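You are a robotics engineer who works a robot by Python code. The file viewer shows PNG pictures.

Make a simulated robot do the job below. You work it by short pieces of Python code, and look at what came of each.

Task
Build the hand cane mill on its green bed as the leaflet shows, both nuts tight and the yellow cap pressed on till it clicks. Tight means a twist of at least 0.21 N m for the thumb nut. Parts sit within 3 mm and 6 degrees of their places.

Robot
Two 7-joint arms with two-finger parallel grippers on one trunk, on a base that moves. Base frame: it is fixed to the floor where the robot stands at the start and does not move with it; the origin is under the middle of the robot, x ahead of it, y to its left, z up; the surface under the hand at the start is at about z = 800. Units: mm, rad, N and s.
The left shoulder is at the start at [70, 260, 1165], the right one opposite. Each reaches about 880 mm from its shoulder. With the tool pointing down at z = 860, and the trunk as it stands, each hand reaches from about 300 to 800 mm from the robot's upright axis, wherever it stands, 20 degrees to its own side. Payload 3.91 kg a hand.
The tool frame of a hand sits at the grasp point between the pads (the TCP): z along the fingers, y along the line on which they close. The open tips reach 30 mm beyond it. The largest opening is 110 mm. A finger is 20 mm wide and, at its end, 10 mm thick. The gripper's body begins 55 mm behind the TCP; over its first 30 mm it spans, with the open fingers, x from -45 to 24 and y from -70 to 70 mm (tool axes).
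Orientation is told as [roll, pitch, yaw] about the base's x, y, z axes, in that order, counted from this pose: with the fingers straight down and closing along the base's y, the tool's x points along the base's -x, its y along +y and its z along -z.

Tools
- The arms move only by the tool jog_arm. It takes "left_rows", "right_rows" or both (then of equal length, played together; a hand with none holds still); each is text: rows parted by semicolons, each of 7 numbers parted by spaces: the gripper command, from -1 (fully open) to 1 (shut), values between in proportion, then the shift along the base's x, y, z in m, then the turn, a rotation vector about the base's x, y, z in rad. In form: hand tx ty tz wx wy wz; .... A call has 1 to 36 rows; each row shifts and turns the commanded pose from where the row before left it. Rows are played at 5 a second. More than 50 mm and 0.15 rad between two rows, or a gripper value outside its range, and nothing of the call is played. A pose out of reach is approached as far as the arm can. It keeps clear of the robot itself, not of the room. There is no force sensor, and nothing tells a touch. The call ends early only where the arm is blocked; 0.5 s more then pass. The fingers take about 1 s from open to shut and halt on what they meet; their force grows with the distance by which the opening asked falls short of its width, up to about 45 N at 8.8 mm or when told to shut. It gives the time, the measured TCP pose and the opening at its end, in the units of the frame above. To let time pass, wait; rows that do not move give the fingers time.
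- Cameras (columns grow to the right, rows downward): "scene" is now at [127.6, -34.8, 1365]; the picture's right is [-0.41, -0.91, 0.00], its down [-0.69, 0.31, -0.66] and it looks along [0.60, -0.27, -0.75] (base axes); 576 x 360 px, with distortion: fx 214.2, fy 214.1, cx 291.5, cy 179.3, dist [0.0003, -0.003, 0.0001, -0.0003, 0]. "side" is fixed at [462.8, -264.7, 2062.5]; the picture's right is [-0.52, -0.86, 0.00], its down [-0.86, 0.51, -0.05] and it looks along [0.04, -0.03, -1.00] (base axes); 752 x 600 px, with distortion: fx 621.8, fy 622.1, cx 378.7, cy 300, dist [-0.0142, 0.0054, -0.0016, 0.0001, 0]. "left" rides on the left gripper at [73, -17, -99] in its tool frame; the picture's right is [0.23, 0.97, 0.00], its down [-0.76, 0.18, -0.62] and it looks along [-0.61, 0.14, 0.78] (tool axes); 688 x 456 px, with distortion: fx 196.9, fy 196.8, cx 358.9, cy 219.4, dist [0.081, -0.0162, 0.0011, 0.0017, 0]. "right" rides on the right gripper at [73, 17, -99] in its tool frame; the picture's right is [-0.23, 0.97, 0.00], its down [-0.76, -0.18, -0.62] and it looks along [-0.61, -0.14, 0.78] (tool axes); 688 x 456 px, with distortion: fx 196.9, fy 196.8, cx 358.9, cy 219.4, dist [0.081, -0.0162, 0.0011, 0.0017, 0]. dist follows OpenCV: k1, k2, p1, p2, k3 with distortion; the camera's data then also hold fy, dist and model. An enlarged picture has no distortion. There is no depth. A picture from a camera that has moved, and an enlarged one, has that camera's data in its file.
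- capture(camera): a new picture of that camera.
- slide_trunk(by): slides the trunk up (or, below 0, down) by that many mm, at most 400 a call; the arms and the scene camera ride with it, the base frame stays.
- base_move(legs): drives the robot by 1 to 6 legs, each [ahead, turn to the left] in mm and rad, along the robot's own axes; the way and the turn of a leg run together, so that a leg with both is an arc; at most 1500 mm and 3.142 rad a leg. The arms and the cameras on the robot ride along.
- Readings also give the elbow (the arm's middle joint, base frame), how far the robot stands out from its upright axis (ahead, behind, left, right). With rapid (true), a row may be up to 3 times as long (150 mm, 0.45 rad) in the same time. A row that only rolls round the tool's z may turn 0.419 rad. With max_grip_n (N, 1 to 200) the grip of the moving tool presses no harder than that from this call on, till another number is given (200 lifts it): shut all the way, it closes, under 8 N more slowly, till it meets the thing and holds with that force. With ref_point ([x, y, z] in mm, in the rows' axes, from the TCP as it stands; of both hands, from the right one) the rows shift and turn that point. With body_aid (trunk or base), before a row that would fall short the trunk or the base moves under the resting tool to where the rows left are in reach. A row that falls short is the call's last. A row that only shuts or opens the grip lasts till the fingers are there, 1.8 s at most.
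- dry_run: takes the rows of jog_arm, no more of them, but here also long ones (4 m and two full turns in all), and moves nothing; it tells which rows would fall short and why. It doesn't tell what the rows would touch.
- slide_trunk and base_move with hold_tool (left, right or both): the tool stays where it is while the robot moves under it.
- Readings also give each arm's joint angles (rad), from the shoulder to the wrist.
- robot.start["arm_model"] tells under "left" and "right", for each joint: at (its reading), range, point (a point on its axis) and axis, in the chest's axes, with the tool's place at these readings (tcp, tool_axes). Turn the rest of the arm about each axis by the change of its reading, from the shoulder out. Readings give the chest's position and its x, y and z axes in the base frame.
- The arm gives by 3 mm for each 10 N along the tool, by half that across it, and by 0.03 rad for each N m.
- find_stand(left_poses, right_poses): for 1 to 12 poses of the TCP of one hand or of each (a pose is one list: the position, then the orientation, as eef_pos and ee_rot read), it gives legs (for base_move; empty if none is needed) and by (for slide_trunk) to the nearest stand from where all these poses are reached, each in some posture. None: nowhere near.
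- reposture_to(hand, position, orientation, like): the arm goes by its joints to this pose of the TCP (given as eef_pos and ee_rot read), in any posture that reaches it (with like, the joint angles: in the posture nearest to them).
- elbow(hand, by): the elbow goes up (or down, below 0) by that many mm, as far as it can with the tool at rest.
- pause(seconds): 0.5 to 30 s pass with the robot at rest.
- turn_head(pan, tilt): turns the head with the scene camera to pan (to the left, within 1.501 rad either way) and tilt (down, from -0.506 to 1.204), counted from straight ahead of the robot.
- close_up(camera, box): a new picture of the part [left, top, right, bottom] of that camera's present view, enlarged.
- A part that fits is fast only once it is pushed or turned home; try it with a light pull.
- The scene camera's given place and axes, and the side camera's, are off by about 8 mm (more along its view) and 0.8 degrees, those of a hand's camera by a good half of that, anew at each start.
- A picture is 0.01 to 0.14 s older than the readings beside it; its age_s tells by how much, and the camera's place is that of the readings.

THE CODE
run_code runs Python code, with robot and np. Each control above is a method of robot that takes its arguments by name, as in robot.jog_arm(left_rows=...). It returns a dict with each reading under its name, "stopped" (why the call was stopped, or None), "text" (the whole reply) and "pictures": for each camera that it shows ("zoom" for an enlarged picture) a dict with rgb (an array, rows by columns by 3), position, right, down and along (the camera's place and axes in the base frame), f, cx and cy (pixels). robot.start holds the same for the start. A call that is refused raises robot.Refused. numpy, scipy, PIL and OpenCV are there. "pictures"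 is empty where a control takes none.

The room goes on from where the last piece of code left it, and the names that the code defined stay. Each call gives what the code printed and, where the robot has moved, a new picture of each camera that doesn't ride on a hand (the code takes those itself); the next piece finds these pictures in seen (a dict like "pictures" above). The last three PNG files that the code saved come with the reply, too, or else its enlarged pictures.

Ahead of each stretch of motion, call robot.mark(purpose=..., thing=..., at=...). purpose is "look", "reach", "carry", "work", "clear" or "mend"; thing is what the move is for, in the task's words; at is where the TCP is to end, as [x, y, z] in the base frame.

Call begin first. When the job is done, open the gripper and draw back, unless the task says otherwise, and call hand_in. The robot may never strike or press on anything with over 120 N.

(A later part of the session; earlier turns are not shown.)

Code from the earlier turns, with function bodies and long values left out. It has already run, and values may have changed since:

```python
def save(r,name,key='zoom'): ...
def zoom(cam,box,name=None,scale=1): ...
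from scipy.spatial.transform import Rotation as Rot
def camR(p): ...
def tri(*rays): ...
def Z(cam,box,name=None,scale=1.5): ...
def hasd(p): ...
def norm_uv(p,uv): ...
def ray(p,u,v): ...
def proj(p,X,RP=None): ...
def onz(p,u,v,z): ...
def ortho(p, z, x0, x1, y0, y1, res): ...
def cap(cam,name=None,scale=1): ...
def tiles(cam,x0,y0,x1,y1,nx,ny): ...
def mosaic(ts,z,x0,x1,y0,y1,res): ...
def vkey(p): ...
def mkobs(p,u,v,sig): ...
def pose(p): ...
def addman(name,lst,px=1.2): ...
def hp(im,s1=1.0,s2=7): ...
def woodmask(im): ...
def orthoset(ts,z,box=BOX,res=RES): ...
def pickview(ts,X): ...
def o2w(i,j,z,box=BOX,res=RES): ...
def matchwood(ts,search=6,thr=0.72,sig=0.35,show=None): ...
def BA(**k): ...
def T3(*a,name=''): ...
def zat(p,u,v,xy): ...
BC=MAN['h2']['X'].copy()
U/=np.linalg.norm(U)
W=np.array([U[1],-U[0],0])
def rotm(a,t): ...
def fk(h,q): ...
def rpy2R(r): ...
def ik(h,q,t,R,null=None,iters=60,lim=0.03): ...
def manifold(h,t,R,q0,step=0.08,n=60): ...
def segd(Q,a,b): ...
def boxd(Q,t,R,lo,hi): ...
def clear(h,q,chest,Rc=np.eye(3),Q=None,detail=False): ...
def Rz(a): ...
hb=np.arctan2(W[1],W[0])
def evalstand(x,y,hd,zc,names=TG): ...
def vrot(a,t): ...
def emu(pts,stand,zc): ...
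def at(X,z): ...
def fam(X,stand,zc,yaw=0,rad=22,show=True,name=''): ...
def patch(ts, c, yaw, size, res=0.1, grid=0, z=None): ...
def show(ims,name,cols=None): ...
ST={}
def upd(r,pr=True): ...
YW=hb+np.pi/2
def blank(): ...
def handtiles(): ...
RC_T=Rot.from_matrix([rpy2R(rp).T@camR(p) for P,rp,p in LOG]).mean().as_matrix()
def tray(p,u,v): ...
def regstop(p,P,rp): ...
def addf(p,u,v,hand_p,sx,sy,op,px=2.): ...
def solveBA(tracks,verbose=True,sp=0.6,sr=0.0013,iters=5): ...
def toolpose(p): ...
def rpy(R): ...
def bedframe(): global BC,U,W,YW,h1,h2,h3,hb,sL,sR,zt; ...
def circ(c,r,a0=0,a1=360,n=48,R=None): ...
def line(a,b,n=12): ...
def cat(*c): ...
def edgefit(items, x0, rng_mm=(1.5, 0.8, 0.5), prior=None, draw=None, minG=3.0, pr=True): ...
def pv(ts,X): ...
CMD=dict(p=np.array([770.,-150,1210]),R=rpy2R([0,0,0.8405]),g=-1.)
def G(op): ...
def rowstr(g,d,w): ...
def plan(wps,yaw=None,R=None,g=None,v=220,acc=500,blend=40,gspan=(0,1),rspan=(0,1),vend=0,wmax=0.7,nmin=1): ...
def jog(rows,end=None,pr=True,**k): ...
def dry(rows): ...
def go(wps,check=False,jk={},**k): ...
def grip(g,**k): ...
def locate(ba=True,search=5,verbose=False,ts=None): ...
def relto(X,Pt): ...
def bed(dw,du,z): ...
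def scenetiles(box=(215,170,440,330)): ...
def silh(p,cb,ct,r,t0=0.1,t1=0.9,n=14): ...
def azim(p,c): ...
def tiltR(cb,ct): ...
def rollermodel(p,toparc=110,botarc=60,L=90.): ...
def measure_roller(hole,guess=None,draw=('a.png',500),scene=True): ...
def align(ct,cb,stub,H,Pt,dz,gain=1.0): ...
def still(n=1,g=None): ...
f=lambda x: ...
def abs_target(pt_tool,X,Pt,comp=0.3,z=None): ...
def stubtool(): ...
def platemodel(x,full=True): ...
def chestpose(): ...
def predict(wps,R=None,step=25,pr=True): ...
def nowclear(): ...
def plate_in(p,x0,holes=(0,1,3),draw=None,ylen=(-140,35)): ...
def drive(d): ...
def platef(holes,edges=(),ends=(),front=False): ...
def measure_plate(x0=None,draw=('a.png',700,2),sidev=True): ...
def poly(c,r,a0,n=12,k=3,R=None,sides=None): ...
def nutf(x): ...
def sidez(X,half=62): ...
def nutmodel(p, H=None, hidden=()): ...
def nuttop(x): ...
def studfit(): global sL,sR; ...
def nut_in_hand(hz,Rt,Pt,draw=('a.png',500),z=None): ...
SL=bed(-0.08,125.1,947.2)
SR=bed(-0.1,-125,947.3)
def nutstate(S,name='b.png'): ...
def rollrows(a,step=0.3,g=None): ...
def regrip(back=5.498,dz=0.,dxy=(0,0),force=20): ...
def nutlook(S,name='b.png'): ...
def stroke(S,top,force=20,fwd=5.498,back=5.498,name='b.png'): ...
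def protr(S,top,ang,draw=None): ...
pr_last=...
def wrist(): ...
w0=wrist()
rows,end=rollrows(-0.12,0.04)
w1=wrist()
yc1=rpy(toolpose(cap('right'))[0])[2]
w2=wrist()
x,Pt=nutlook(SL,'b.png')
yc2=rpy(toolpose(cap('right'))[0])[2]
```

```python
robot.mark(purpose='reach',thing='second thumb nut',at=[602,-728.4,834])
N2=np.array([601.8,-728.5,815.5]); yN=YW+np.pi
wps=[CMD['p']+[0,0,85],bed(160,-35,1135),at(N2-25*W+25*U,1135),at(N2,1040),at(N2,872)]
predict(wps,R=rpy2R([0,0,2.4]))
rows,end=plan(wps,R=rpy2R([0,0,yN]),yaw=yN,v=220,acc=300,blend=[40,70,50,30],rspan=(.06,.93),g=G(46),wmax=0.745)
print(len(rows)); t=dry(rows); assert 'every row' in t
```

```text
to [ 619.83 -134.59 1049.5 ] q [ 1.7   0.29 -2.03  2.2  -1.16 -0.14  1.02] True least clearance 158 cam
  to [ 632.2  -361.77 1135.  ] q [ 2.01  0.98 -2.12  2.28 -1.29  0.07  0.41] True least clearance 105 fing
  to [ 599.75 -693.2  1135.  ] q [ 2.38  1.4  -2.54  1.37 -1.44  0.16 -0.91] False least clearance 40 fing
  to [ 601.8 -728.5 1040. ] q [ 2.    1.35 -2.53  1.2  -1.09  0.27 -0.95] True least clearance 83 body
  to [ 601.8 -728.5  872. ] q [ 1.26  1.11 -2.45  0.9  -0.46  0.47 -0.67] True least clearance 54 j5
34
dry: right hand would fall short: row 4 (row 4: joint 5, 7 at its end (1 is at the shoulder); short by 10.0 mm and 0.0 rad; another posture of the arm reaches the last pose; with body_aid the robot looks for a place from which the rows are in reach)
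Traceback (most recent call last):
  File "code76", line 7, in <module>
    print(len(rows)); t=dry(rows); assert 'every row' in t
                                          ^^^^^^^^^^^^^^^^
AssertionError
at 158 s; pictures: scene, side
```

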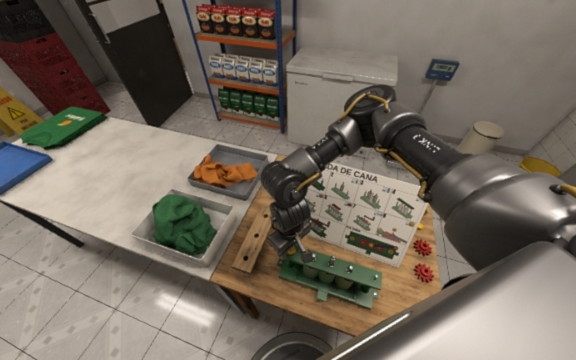

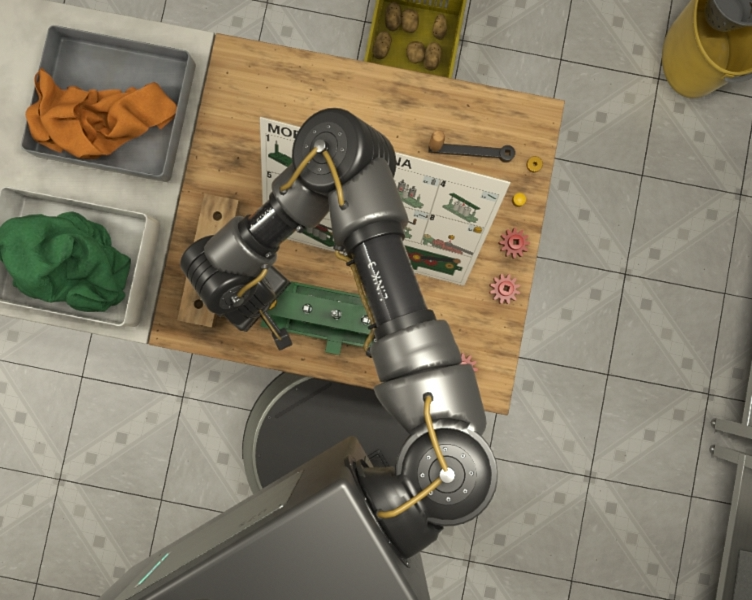

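```python
wps=[CMD['p']+[0,0,85],bed(165,-25,1135),bed(370,-170,1130),at(N2,980),at(N2,872)]
predict(wps,R=rpy2R([0,0,2.4]))
rows,end=plan(wps,R=rpy2R([0,0,yN]),yaw=yN,v=220,acc=300,blend=[40,70,45,40],rspan=(0,.9),g=G(46),wmax=0.745)
print(len(rows)); t=dry(rows); assert 'every row' in t
jog(rows+still(1,end['g']),end); nowclear(); predict([at(N2,834)])
ts,Rt,Pt=locate()
hz=Z('right',[290,110,430,230],'a.png',1.5)
xn=edgefit([(hz,lambda x:poly([x[0],x[1],815.5],x[3],x[2],k=4))],[*N2[:2],0.18,15.],rng_mm=(2,1,.4))
print('nut in tool',Rt.T@(at(xn,815.5)-Pt))
Z('scene',[270,225,366,295],'b.png',2);
```

```text
to [ 619.83 -134.59 1049.5 ] q [ 1.7   0.29 -2.03  2.2  -1.16 -0.14  1.02] True least clearance 158 cam
  to [ 642.58 -357.63 1135.  ] q [ 2.    0.96 -2.11  2.24 -1.28  0.08  0.4 ] True least clearance 101 fing
  to [ 699.26 -602.25 1130.  ] q [ 2.05  1.16 -2.27  1.43 -1.34  0.22 -0.6 ] True least clearance 37 fing
  to [ 601.8 -728.5  980. ] q [ 1.68  1.3  -2.4   1.14 -0.9   0.31 -0.9 ] True least clearance 72 body
  to [ 601.8 -728.5  872. ] q [ 1.23  1.12 -2.36  0.89 -0.52  0.46 -0.72] True least clearance 56 j5
33
dry: every row is in reach
t 164.9 pos [601.1, -730.9, 869.9] rot [0.003, 0.004, -2.298] open 45.3 q [1.14, 1.143, -2.147, 0.855, -0.646, 0.415, -2.431] base [235.3, 0.9, 0.007] chest [233.0, -0.3, 1378.7] stopped None
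["right joints allow a turn about the tool's z of: [6.283, -0.698]"]
   cmd [ 601.8 -728.5  872. ] read-cmd [-0.7 -2.4 -2.1] rot err mrad [ 0.99 -4.9   0.27]
clear {'upper': 183, 'fore': 85, 'j5': 60, 'j6': 99, 'flange': 100, 'body': 102, 'cam': 114, 'fing': 136}
  to [ 601.8 -728.5  834. ] q [ 1.01  1.05 -2.14  0.7  -0.55  0.5  -2.39] True least clearance 40 j5
right matches 3 median off [-0.39  0.28  0.  ]
tool by camera [ 601.28 -730.52  869.86] rpy mrad [    3.06     3.42 -2299.66] | minus cmd [-0.52 -2.02 -2.14] [ 0.52 -4.56 -1.39]
fit [602.296, -727.77, 0.179, 14.766] n 48 med 0.02 inl 1.00
nut in tool [ 2.55 -1.24 54.37]
at 165 s; pictures: scene, side, a.png, b.png
```

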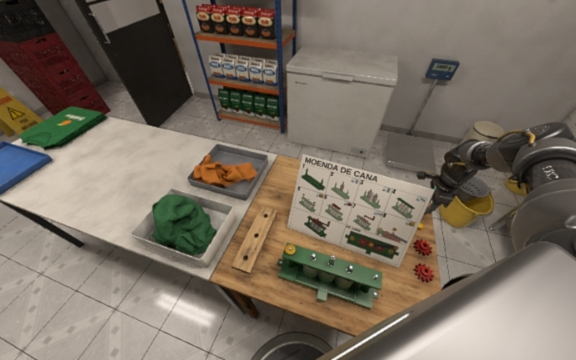

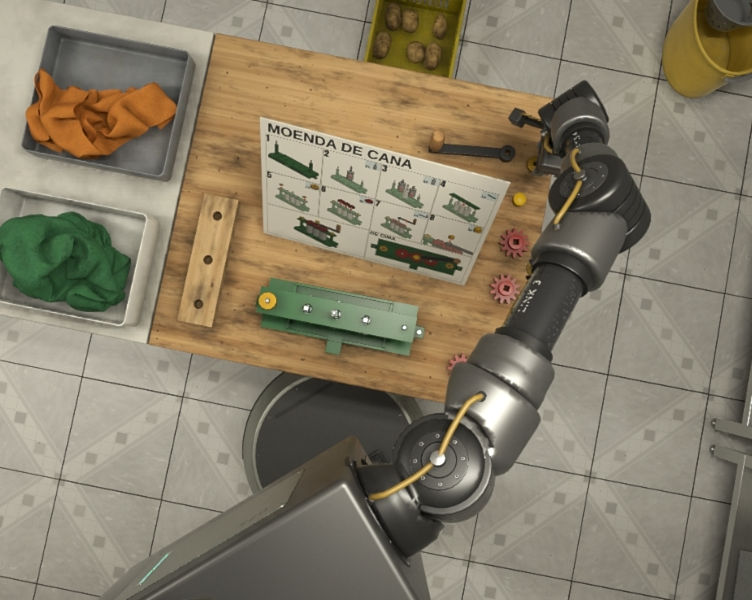

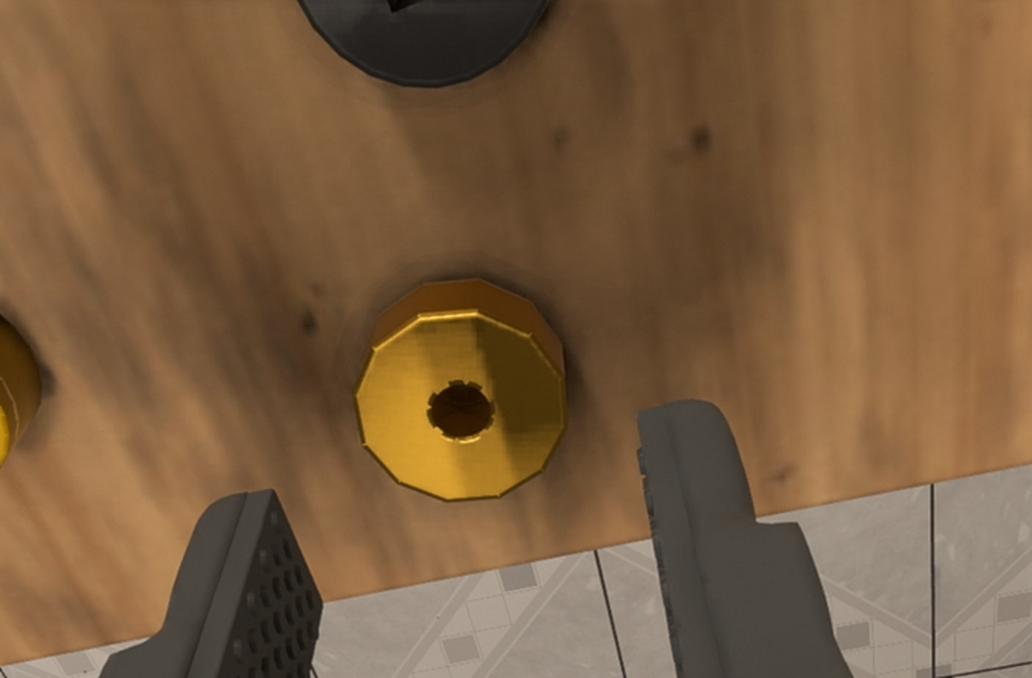

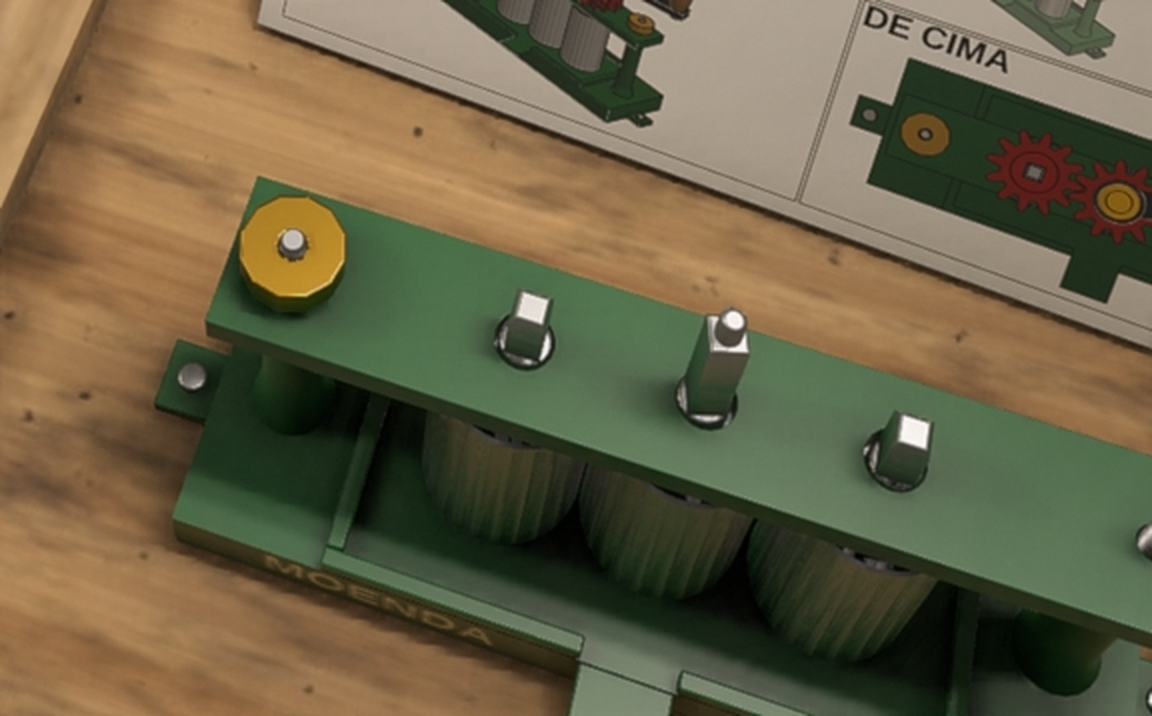

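```python
S=scenetiles((215,190,440,350)); matchwood(S,sig=0.3); BA(verbose=False,iters=3); bedframe()
sz=Z('scene',[272,232,388,304],None,2); dzL=Z('side',[245,260,370,360],None,1.5); dzR=Z('side',[310,270,435,370],None,1.5)
E_=[(-1,-140,100),(1,-140,100)]
xp=edgefit([(sz,platef((-125,),E_,(1,-1))),(dzL,platef((),[(-1,-30,100),(1,-30,100)],(1,))),(dzR,platef((-125,),[(-1,-140,30),(1,-140,30)],(-1,)))],[BC[0],BC[1],YW,927.5,0,0],rng_mm=(1.5,.8,.5))
print('plate off w,u',(xp[:2]-BC[:2])@W[:2],(xp[:2]-BC[:2])@U[:2],'top',xp[3],'tilt',xp[4:]*1e3,'yaw',(xp[2]-YW)*1e3)
xn1=edgefit([(p,lambda x:poly(x[:3],x[4],x[3],k=4)) for p in (sz,dzL)],[SL[0],SL[1],944,np.radians(5),14.8],rng_mm=(1,.5,.4),draw=('c.png',350))
show([patch(p,bed(0,du,z),hb,30,0.07,5) for p in (dzL,sz) for du,z in ((54,953.5),(0,977),(-54,953.5))][:2]+[patch(dzR,bed(0,-54,953.5),hb,30,.07,5)]+[patch(sz,bed(0,du,z),hb,30,0.07,5) for du,z in ((54,953.5),(0,977),(-54,953.5))],'a.png',3)
```

```text
scene matches 77 median off [-0.01 -0.02  0.  ]
fit [535.991, -229.54, 0.841, 926.796, 0.004, 0.009] n 183 med 0.13 inl 0.68
plate off w,u 0.22285898467112922 -0.20974147374668065 top 926.7961068327273 tilt [3.81 9.32] yaw -2.5059111487757413
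fit [619.055, -135.793, 942.172, 0.093, 15.047] n 96 med 0.08 inl 0.88
at 165 s; pictures: c.png, a.png
```

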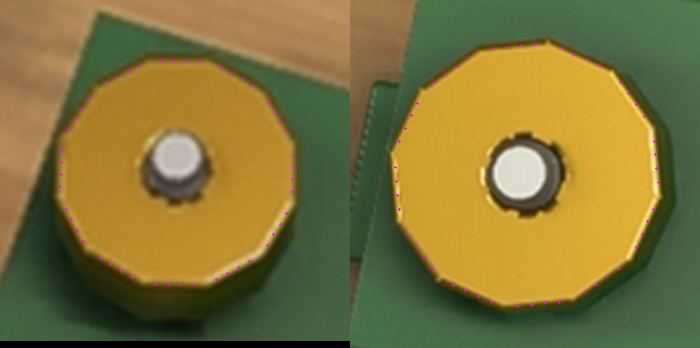

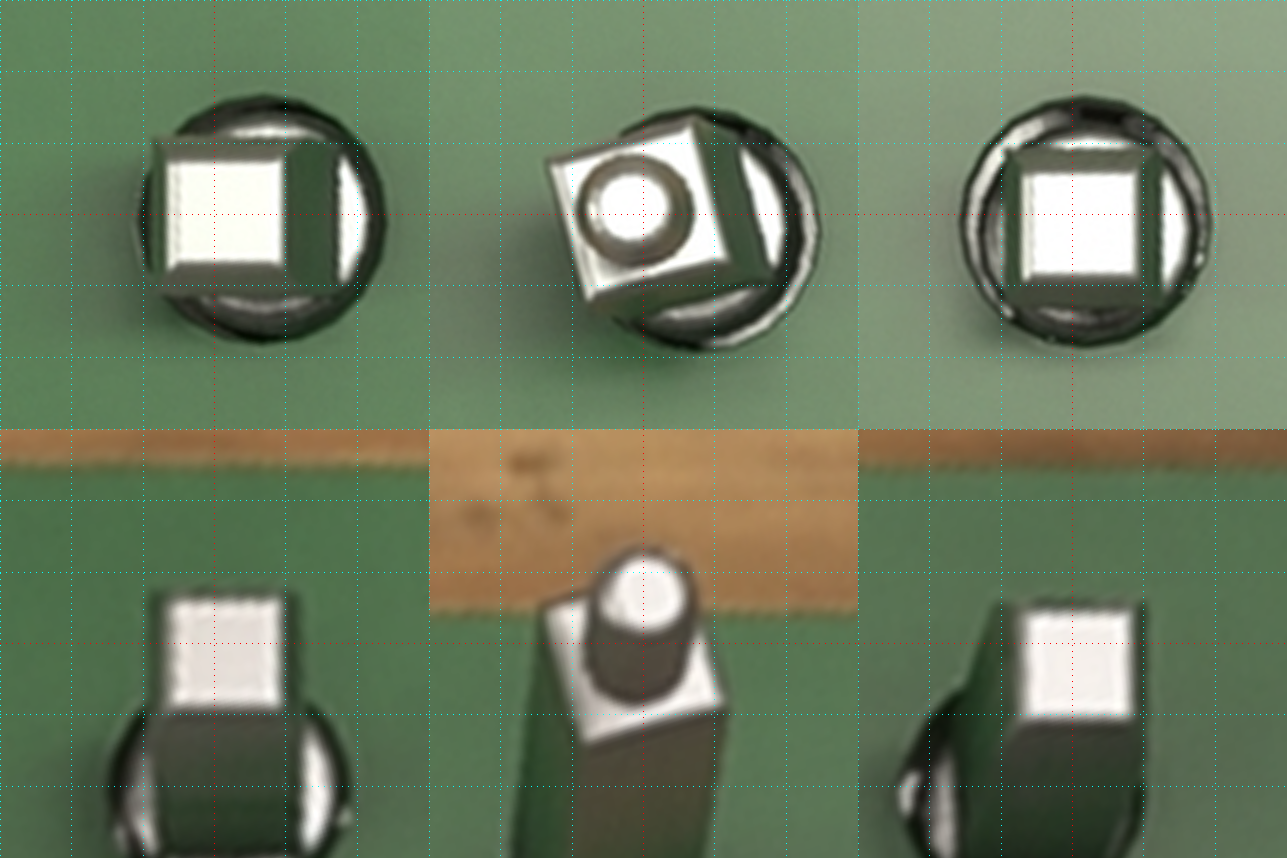

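```python
rows,end=plan([[602.65,-726.3,852],[602.65,-726.3,835.8]],v=45,acc=120,g=G(42),blend=5); jog(rows+still(1,end['g']),end); nowclear()
ts,Rt,Pt=locate()
hz2=Z('right',[290,140,430,260],'a.png',1.5)
xn=edgefit([(hz2,lambda x:poly([x[0],x[1],x[3]],14.77,x[2],k=4))],[602.3,-727.8,0.18,815.4],rng_mm=(1.5,.6,.3))
off=Rt.T@(xn[[0,1,3]]-Pt); print('nut in tool',off)
```

```text
t 166.5 pos [602.9, -727.9, 836.2] rot [-0.001, 0.004, -2.299] open 42.2 q [1.012, 1.054, -2.131, 0.714, -0.56, 0.485, -2.393] base [235.3, 0.9, 0.007] chest [233.2, -0.2, 1378.7] stopped None
["right joints allow a turn about the tool's z of: [5.934, -0.873]"]
   cmd [ 602.65 -726.3   835.8 ] read-cmd [ 0.25 -1.6   0.4 ] rot err mrad [ 3.65 -1.91 -0.72]
clear {'upper': 147, 'fore': 56, 'j5': 39, 'j6': 103, 'flange': 102, 'body': 115, 'cam': 129, 'fing': 148}
right matches 2 median off [-2.28  1.65 -0.01]
tool by camera [ 602.5  -726.54  835.55] rpy mrad [   -0.51     5.08 -2299.09] | minus cmd [-0.15 -0.24 -0.25] [ 4.13 -3.   -0.82]
fit [602.915, -726.664, 0.188, 817.244] n 46 med 0.07 inl 1.00
nut in tool [ 0.09  0.4  18.3 ]
at 167 s; pictures: scene, side, a.png
```

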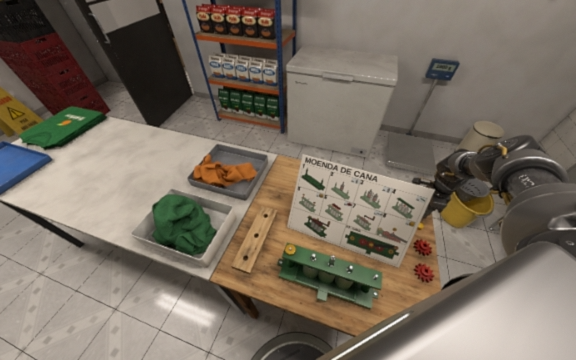

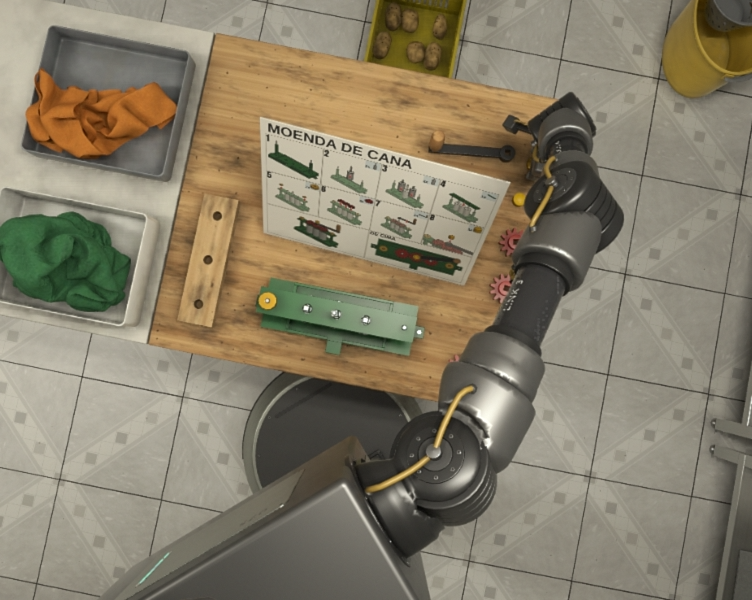

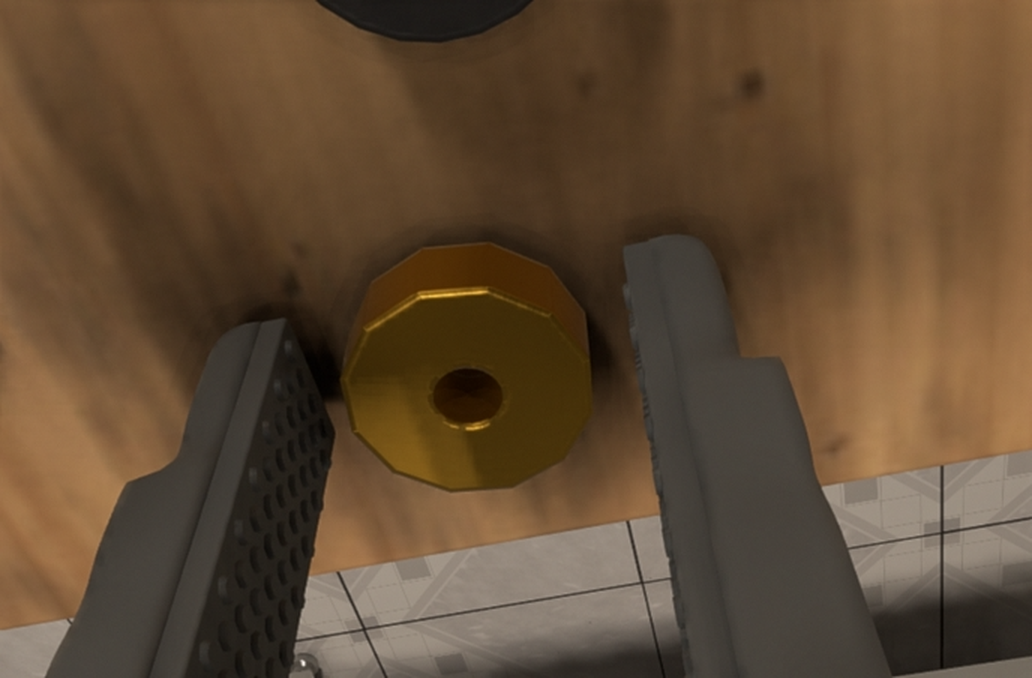

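```python
grip(1.0,max_grip_n=20)
robot.mark(purpose='carry',thing='second thumb nut',at=[*np.round(SR[:2],1),968])
rows,end=plan([CMD['p']+[0,0,70],CMD['p']+[-15,0,175]],v=180,acc=280,blend=40)
t=dry(rows); assert 'every row' in t
jog(rows,end); assert 27<ST['right_opening']<33
drive(-145)
wps=[[415,-570,1012],at(SR,1012),at(SR,986)]
predict(wps,R=rpy2R([0,0,4.9]))
rows,end=plan(wps,R=rpy2R([0,0,5.8]),yaw=5.8,v=190,acc=250,blend=[90,18],rspan=(0,.9),wmax=0.74)
print(len(rows)); t=dry(rows); assert 'every row' in t
jog(rows+still(1),end)
HELD=dict(n=np.array([-0.3,0.1,19.]))
hz,Rt,Pt,nb=nutstate(SR); nut_in_hand(hz,Rt,Pt);
```

```text
t 167.7 pos [601.9, -728.3, 835.1] rot [-0.001, 0.006, -2.299] open 30.7 q [1.014, 1.054, -2.133, 0.714, -0.562, 0.487, -2.393] base [235.3, 0.9, 0.007] chest [233.2, -0.2, 1378.7] stopped None
["right joints allow a turn about the tool's z of: [5.934, -0.873]"]
   cmd [ 602.65 -726.3   835.8 ] read-cmd [-0.75 -2.   -0.7 ] rot err mrad [ 5.14 -3.24 -0.72]
dry: every row is in reach
t 169.8 pos [587.8, -727.6, 1010.3] rot [-0.001, 0.006, -2.299] open 30.7 q [1.621, 1.421, -2.084, 1.196, -1.136, 0.175, -2.599] base [235.3, 0.9, 0.007] chest [233.2, -0.3, 1378.7] stopped None
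["right joints allow a turn about the tool's z of: [5.585, -0.349]"]
   cmd [ 587.65 -726.3  1010.8 ] read-cmd [ 0.15 -1.3  -0.5 ] rot err mrad [ 5.14 -3.24 -0.72]
t 171.8 pos [443.6, -725.8, 1010.8] rot [0.0, 0.0, -2.297] open 30.7 q [1.621, 1.417, -2.084, 1.196, -1.141, 0.169, -2.595] base [90.6, -1.3, 0.002] chest [89.7, -1.7, 1378.8] stopped None
base moved [-144.7    -2.2    -0.01] chest [-143.5   -1.4    0.1] tcp [-144.2    1.8    0.5]
  to [ 415. -570. 1012.] q [ 2.09  1.5  -2.53  1.91 -1.14 -0.11 -2.95] True least clearance 48 fing
  to [ 452.54 -322.76 1012.  ] q [ 1.78  0.79 -2.4   2.29 -0.94 -0.3  -1.98] True least clearance 43 fing
  to [ 452.54 -322.76  986.  ] q [ 1.71  0.78 -2.4   2.24 -0.9  -0.34 -2.03] True least clearance 137 fing
19
dry: every row is in reach
t 176.0 pos [453.3, -325.4, 985.9] rot [0.001, -0.005, -0.486] open 30.7 q [1.492, 0.894, -2.047, 2.218, -1.157, -0.361, -2.958] base [90.8, -1.3, 0.002] chest [88.8, -0.5, 1381.4] stopped None
["right joints allow a turn about the tool's z of: [5.934, 0.0]"]
   cmd [ 452.54 -322.76  986.  ] read-cmd [ 0.76 -2.64 -0.1 ] rot err mrad [-1.44 -4.89 -2.81]
right matches 27 median off [ 0.82 -0.58  0.  ]
tool by camera [ 453.27 -325.57  985.91] rpy mrad [   0.2    -4.72 -486.52] | minus cmd [ 0.73 -2.82 -0.09] [-2.02 -4.28 -3.34]
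nut bottom - stud top [ 1.18 -2.93  5.62] above plate 25.4
fit [0.403, 0.426, -0.121, 15.305, 4.287] n 48 med 0.07 inl 1.00
at 176 s; pictures: scene, side, b.png, a.png
```

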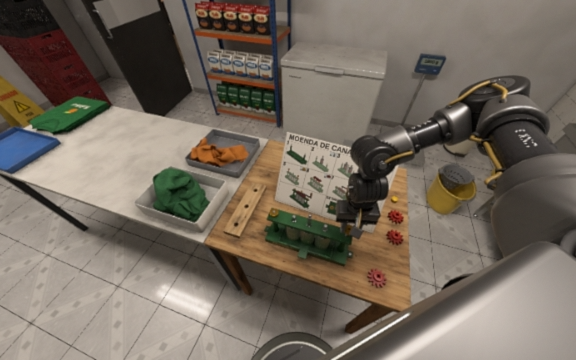

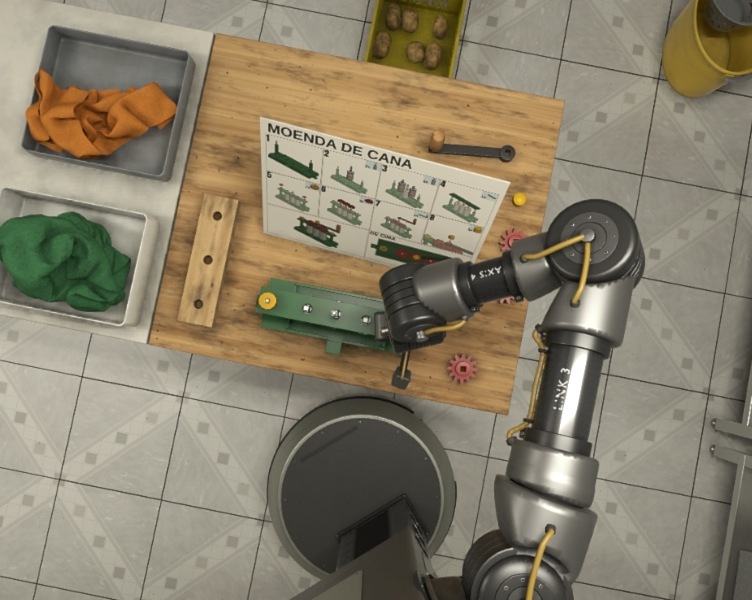

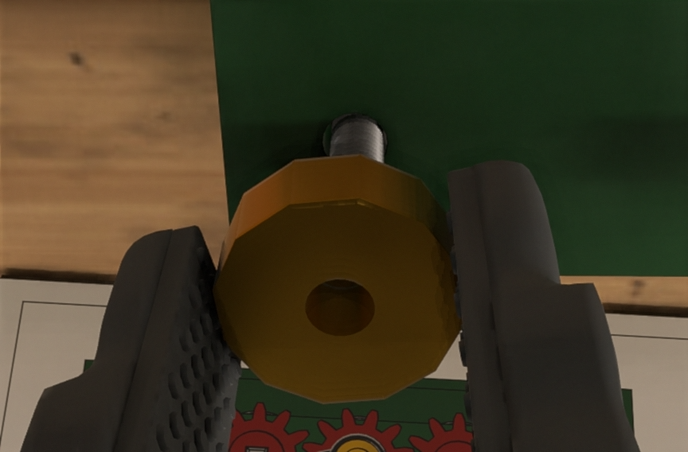

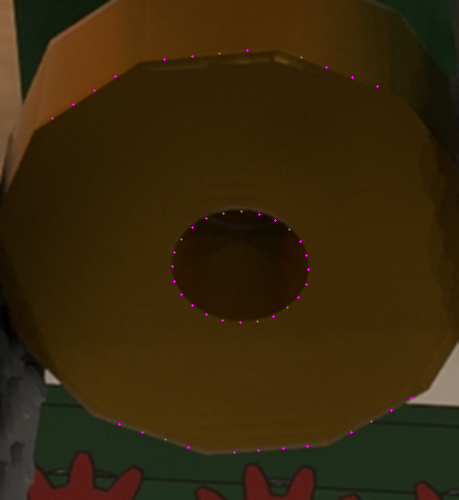

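```python
nut_in_hand(hz,Rt,Pt,z=20.3,draw=None)
def nutstate(S,name='b.png'):
    ts,Rt,Pt=locate(); hz=Z('right',[295,155,410,235],name,1.); Rt,Pt=toolpose(hz); nut_in_hand(hz,Rt,Pt,draw=None)
    nb=Pt+Rt@(HELD['n']+[0,0,15.3]); print('nut bottom - stud top',nb-S,'nut top z %.1f'%(nb[2]+15.3)); return hz,Rt,Pt,nb
Rlev=rpy2R([0,0.002,5.8]); CMD_R=CMD['R']; CMD['R']=Rlev
t=abs_target(HELD['n']+[0,0,15.3],SR,Pt,comp=0.6,z=CMD['p'][2]-1); CMD['R']=CMD_R; print(t-CMD['p'])
rows,end=plan([t],R=Rlev,v=6,acc=60,nmin=3); jog(rows+still(1),end)
hz,Rt,Pt,nb=nutstate(SR)
```

```text
fit [-0.497, 0.158, -0.122, 15.481, 4.331] n 48 med 0.08 inl 1.00
[-0.89  1.75 -1.  ]
t 177.1 pos [453.1, -323.0, 985.2] rot [-0.001, 0.001, -0.482] open 30.7 q [1.489, 0.89, -2.047, 2.22, -1.157, -0.36, -2.958] base [90.8, -1.3, 0.002] chest [88.8, -1.0, 1381.4] stopped None
["right joints allow a turn about the tool's z of: [5.934, 0.0]"]
   cmd [ 451.65 -321.01  985.  ] read-cmd [ 1.45 -1.99  0.2 ] rot err mrad [-1.35 -0.42  1.19]
right matches 28 median off [ 0.99 -0.04  0.  ]
tool by camera [ 452.49 -323.98  985.01] rpy mrad [  -0.34    0.13 -481.8 ] | minus cmd [ 0.84 -2.97  0.01] [-1.17 -1.5   1.39]
fit [-0.488, 0.14, -0.121, 15.478, 4.328] n 48 med 0.07 inl 1.00
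nut bottom - stud top [ 0.44 -1.33  2.11] nut top z 964.7
at 177 s; pictures: scene, side, b.png
```

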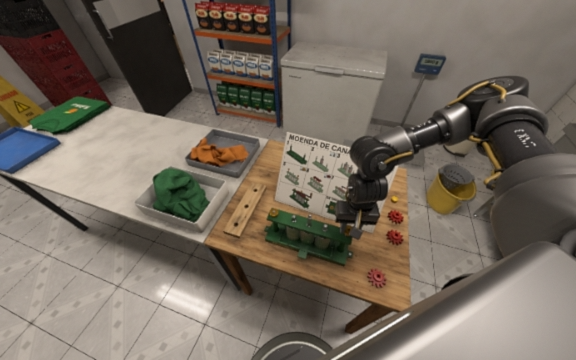

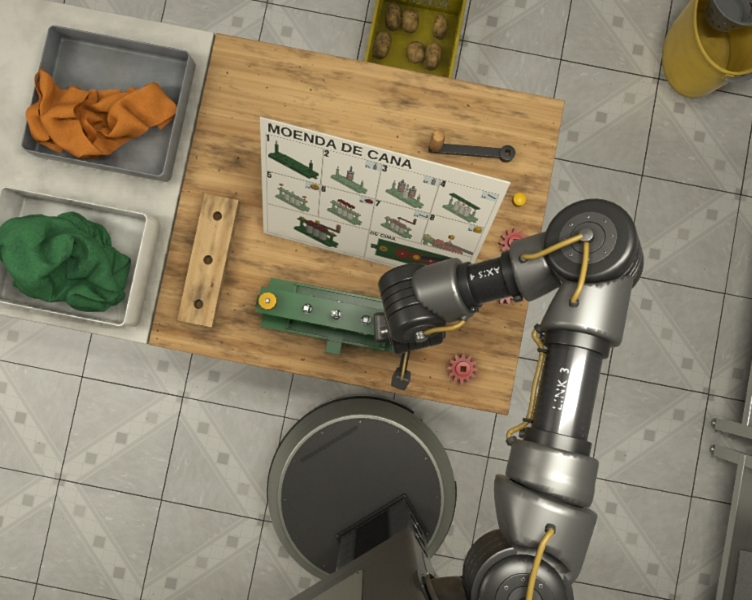

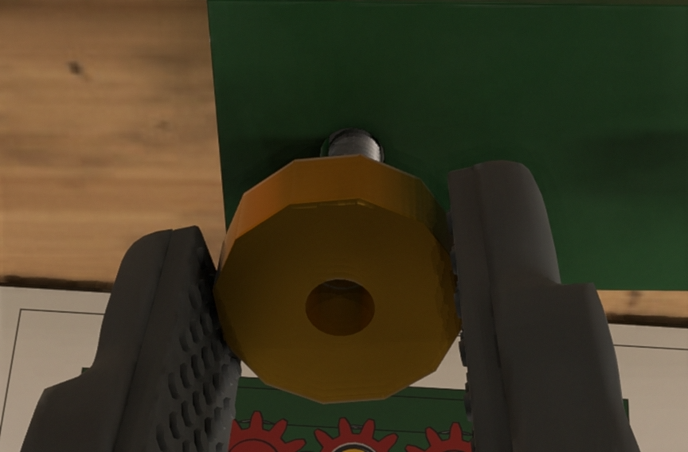

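```python
t=CMD['p']+[-0.4,1.25,-0.5]
rows,end=plan([t,t+[0,0,-7]],v=8,acc=60,blend=0.6); jog(rows,end)
hz,Rt,Pt,nb=nutstate(SR)
if nb[2]-SR[2]<-3.5:
    rows,end=plan([at(CMD['p'],966.3)],v=12,acc=60); jog(rows+still(1),end)
    hz,Rt,Pt,nb=nutstate(SR)
```

```text
t 179.0 pos [451.8, -322.2, 976.9] rot [-0.001, 0.003, -0.482] open 31.2 q [1.464, 0.885, -2.049, 2.206, -1.141, -0.377, -2.971] base [90.8, -1.3, 0.002] chest [90.2, -1.1, 1382.7] stopped None
["right joints allow a turn about the tool's z of: [5.934, 0.0]"]
   cmd [ 451.25 -319.76  977.5 ] read-cmd [ 0.55 -2.44 -0.6 ] rot err mrad [-0.42  1.35  1.19]
right matches 28 median off [ 0.12  0.01 -0.  ]
tool by camera [ 451.58 -322.51  976.05] rpy mrad [  -0.66    2.14 -482.21] | minus cmd [ 0.33 -2.75 -1.45] [-0.52  0.43  0.98]
fit [-1.276, -0.321, -0.129, 16.347, 4.432] n 48 med 0.09 inl 0.85
nut bottom - stud top [-0.06 -0.61 -6.85] nut top z 955.8
t 180.8 pos [452.7, -322.2, 968.2] rot [-0.001, -0.001, -0.482] open 30.8 q [1.477, 0.874, -2.084, 2.192, -1.11, -0.38, -2.981] base [90.8, -1.3, 0.002] chest [88.3, 0.7, 1376.6] stopped None
["right joints allow a turn about the tool's z of: [5.934, 0.0]"]
   cmd [ 451.25 -319.76  966.3 ] read-cmd [ 1.45 -2.44  1.9 ] rot err mrad [-2.28 -2.19  1.19]
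right matches 26 median off [-0.78 -1.12 -0.  ]
tool by camera [ 452.12 -322.14  967.65] rpy mrad [   0.75   -0.62 -482.24] | minus cmd [ 0.87 -2.37  1.35] [-0.55 -2.67  0.94]
fit [-1.484, -0.163, -0.079, 15.592, 4.366] n 48 med 0.06 inl 1.00
nut bottom - stud top [  0.85  -0.2  -15.25] nut top z 947.3
at 181 s; pictures: scene, side, b.png
```

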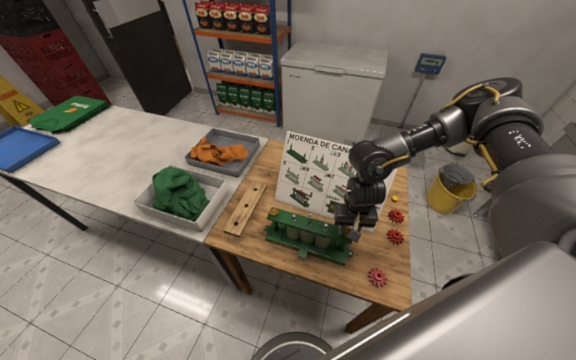

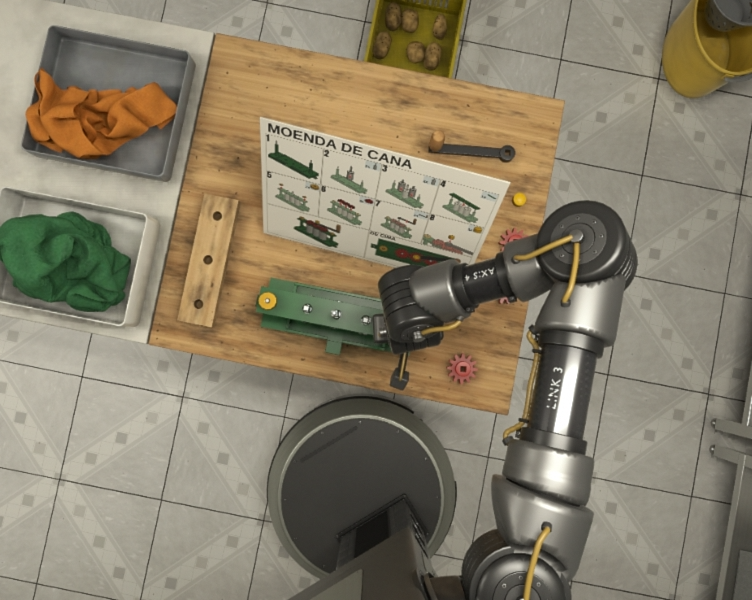

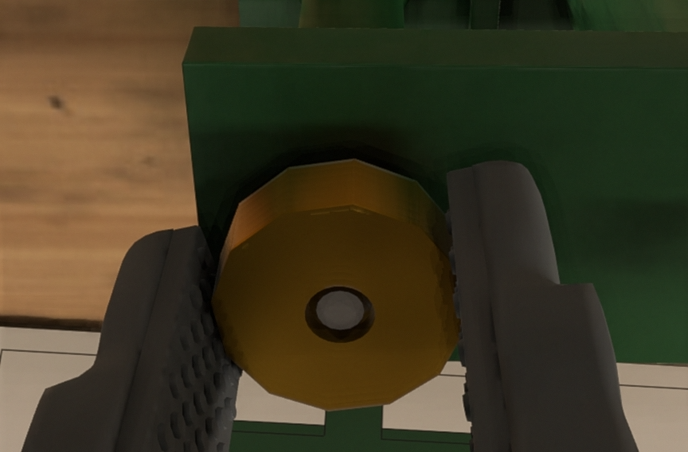

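```python
robot.mark(purpose='work',thing='second thumb nut: screw down',at=[*np.round(SR[:2],1),963])
rows0,end=plan([CMD['p']+[0,0,-0.8]],v=10,acc=100); CMD.update(end)
rows,end=rollrows(-5.6,0.32); jog(rows0+rows,end)
x,Pt=nutlook(SR); pr_last=protr(SR,x[0],x[1])
```

```text
t 185.2 pos [454.0, -322.1, 966.6] rot [-0.002, -0.006, 0.205] open 29.2 q [1.361, 0.906, -1.909, 2.187, -1.218, -0.4, 2.604] base [90.8, -1.3, 0.002] chest [89.2, 0.9, 1377.0] stopped None
["right joints allow a turn about the tool's z of: [0.349, -5.585]"]
   cmd [ 451.25 -319.76  965.5 ] read-cmd [ 2.75 -2.34  1.1 ] rot err mrad [-1.68 -8.05  4.99]
right matches 45 median off [ 1.09 -0.82 -0.  ]
tool by camera [ 454.64 -322.01  966.21] rpy mrad [ -2.34  -5.57 205.46] | minus cmd [ 3.4  -2.24  0.71] [-2.09 -7.7   5.45]
NUT top z 948.15 (over stud top 0.85), tcp-top 18.1, angle in pads -0.003, world angle mod30 11.6 deg, wrist lag mrad cam 5.5 read 5.0
   stud stands out -0.53 (side miss 0.15), apothem 15.20, stud seen off by [0.36 0.37] world angle mod30 20.2
at 185 s; pictures: scene, side, b.png
```

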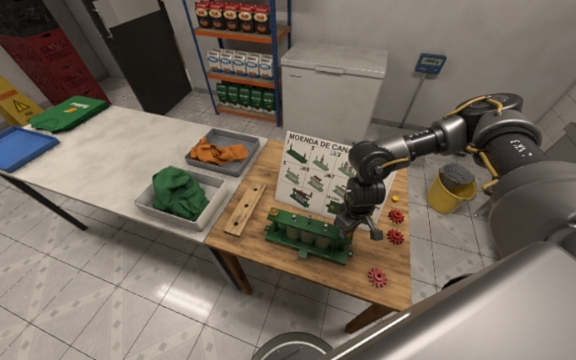

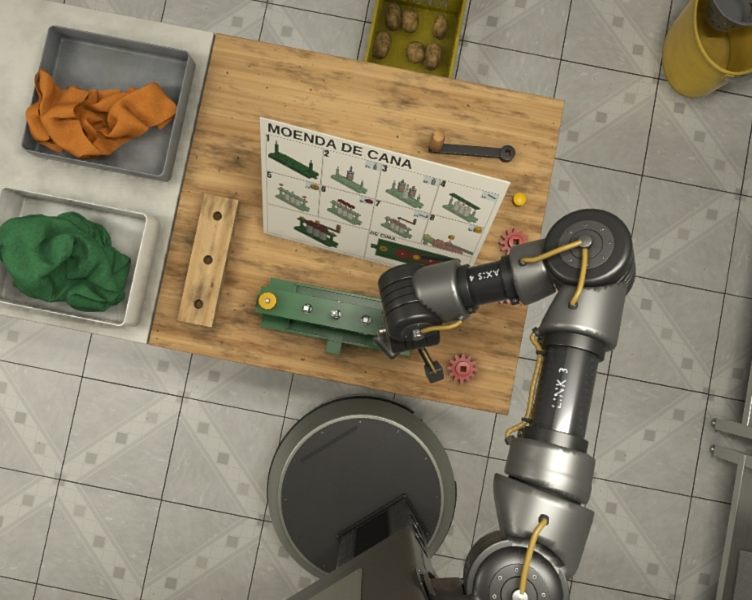

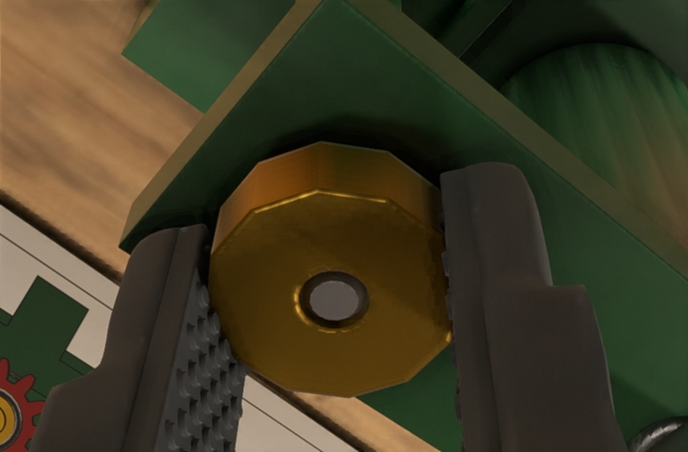

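```python
def stroke(S,top,force=20,fwd=5.498,back=5.498,name='b.png',dxy=(0,0),zb=1.0):
    zc=top+19.3+zb
    rows0,end=plan([at(CMD['p'],zc)+[dxy[0],dxy[1],0]],v=15,acc=150,g=G(42),nmin=2); CMD.update(end)
    rows,end=rollrows(back,0.4); CMD.update(end)
    rows1=[rowstr(1,[0]*3,[0]*3)]; CMD['g']=1.
    r=jog(rows0+rows+rows1,None,pr=False,max_grip_n=force); op=ST['right_opening']; assert not r['stopped']
    rows0,end=plan([CMD['p']+[0,0,-0.8]],v=10,acc=100); CMD.update(end)
    rows,end=rollrows(-fwd,0.34); jog(rows0+rows,end); print('opening at grip',op)
    return nutlook(S,name)
for i in range(3):
    x,Pt=stroke(SR,947.3-pr_last,name='abc'[i]+'.png',dxy=(0.5,-0.2) if i==0 else (0,0)); p_=protr(SR,x[0],x[1])
    gain=p_-pr_last; pr_last=p_
    if gain<0.6 or ST['right_opening']>30.3: break
```

```text
["right joints allow a turn about the tool's z of: [5.76, 0.0]"]
t 194.2 pos [452.6, -323.1, 966.7] rot [-0.002, -0.003, 0.197] open 29.2 q [1.351, 0.904, -1.908, 2.182, -1.216, -0.403, 2.609] base [90.8, -1.3, 0.002] chest [90.2, -0.6, 1379.6] stopped None
["right joints allow a turn about the tool's z of: [0.349, -5.585]"]
   cmd [ 451.75 -319.96  967.33] read-cmd [ 0.85 -3.14 -0.63] rot err mrad [-2.3  -5.11 -3.  ]
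opening at grip 29.1
right matches 42 median off [-0.47 -1.33 -0.  ]
tool by camera [ 452.78 -322.47  966.36] rpy mrad [ -2.54  -1.56 195.99] | minus cmd [ 1.03 -2.51 -0.97] [-3.11 -3.8  -4.01]
NUT top z 947.22 (over stud top -0.08), tcp-top 19.1, angle in pads -0.105, world angle mod30 5.2 deg, wrist lag mrad cam -4.0 read -3.0
   stud stands out 0.18 (side miss 0.61), apothem 15.34, stud seen off by [0.37 0.3 ] world angle mod30 4.6
["right joints allow a turn about the tool's z of: [5.76, 0.0]"]
t 203.7 pos [452.7, -322.6, 966.3] rot [-0.003, -0.002, 0.199] open 29.2 q [1.342, 0.908, -1.899, 2.178, -1.22, -0.405, 2.601] base [90.8, -1.3, 0.002] chest [88.6, 1.5, 1380.6] stopped None
["right joints allow a turn about the tool's z of: [0.349, -5.585]"]
   cmd [ 451.75 -319.96  966.62] read-cmd [ 0.95 -2.64 -0.32] rot err mrad [-3.47 -4.33 -1.  ]
opening at grip 29.2
right matches 43 median off [-1.54 -0.36 -0.  ]
tool by camera [ 452.09 -322.66  966.14] rpy mrad [ -2.28  -1.03 198.04] | minus cmd [ 0.34 -2.7  -0.49] [-2.96 -3.23 -1.96]
NUT top z 946.11 (over stud top -1.19), tcp-top 20.0, angle in pads 0.052, world angle mod30 14.3 deg, wrist lag mrad cam -2.0 read -1.0
   stud stands out 1.39 (side miss 0.55), apothem 15.14, stud seen off by [0.38 0.32] world angle mod30 17.9
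["right joints allow a turn about the tool's z of: [5.76, 0.0]"]
t 213.1 pos [452.7, -321.7, 964.6] rot [-0.002, -0.003, 0.198] open 29.3 q [1.346, 0.906, -1.902, 2.176, -1.218, -0.403, 2.601] base [90.8, -1.3, 0.002] chest [89.1, 0.0, 1378.1] stopped None
["right joints allow a turn about the tool's z of: [0.349, -5.585]"]
   cmd [ 451.75 -319.96  965.41] read-cmd [ 0.95 -1.74 -0.81] rot err mrad [-2.3  -5.11 -2.  ]
opening at grip 29.1
right matches 41 median off [-1.01 -0.91 -0.  ]
tool by camera [ 452.24 -322.47  964.09] rpy mrad [ -3.06  -0.92 198.02] | minus cmd [ 0.49 -2.51 -1.32] [-3.75 -3.28 -1.98]
NUT top z 944.70 (over stud top -2.60), tcp-top 19.4, angle in pads -0.027, world angle mod30 9.8 deg, wrist lag mrad cam -2.0 read -2.0
   stud stands out 2.62 (side miss 0.23), apothem 15.18, stud seen off by [0.17 0.43] world angle mod30 6.9
at 213 s; pictures: scene, side, a.png, b.png, c.png
```

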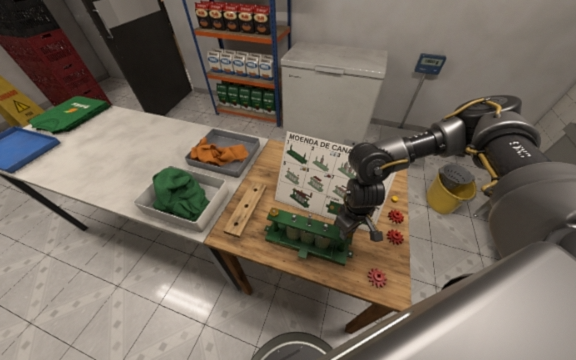

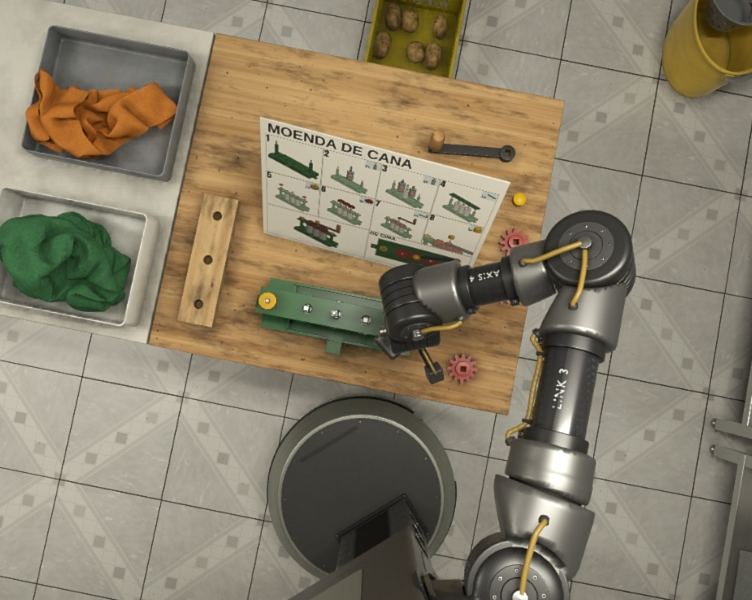

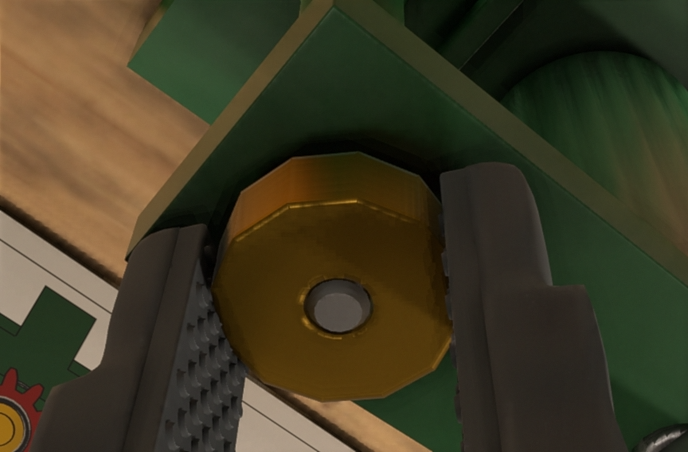

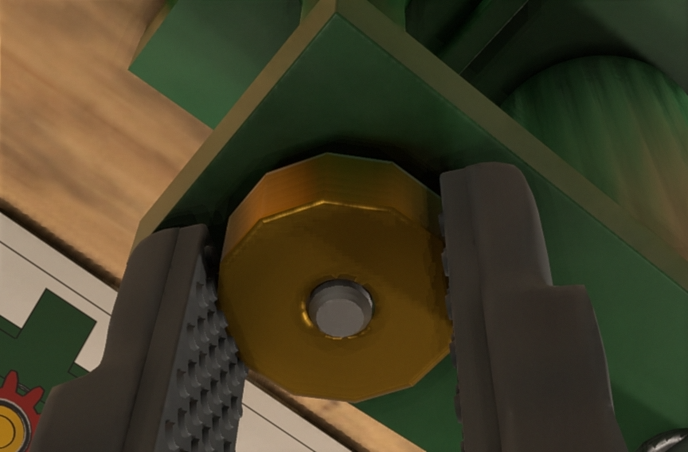

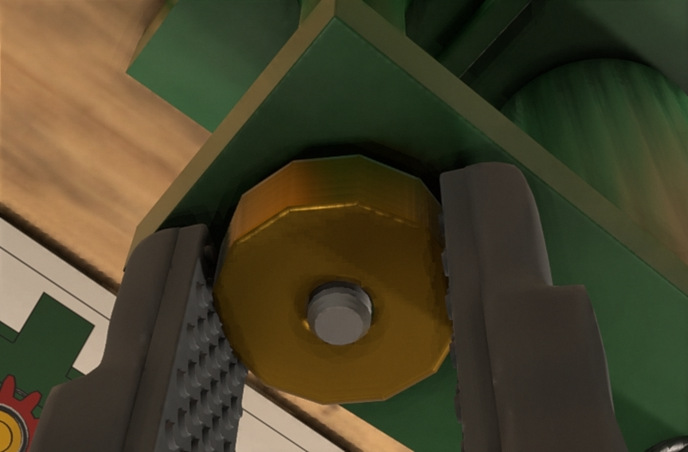

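```python
x,Pt=stroke(SR,947.3-pr_last,force=28,back=4.712,fwd=3.5,name='a.png'); pr_last=protr(SR,x[0],x[1])
```

```text
["right joints allow a turn about the tool's z of: [5.061, -0.873]"]
t 220.6 pos [451.0, -321.9, 962.7] rot [-0.002, -0.004, 1.415] open 29.0 q [1.372, 0.906, -1.934, 2.185, -1.196, -0.398, 1.386] base [90.8, -1.3, 0.002] chest [90.0, -0.0, 1377.4] stopped None
["right joints allow a turn about the tool's z of: [1.571, -4.363]"]
   cmd [ 451.75 -319.96  964.18] read-cmd [-0.75 -1.94 -1.48] rot err mrad [ 2.71 -4.37  2.99]
opening at grip 29.2
right matches 29 median off [-0.22 -0.45 -0.  ]
tool by camera [ 452.59 -322.29  963.63] rpy mrad [  -4.21   -3.62 1416.42] | minus cmd [ 0.84 -2.33 -0.55] [ 1.99 -6.49  4.41]
NUT top z 943.25 (over stud top -4.05), tcp-top 20.4, angle in pads -0.143, world angle mod30 13.0 deg, wrist lag mrad cam 4.4 read 3.0
   stud stands out 3.84 (side miss 0.31), apothem 15.05, stud seen off by [0.07 0.16] world angle mod30 15.2
at 221 s; pictures: scene, side, a.png
```

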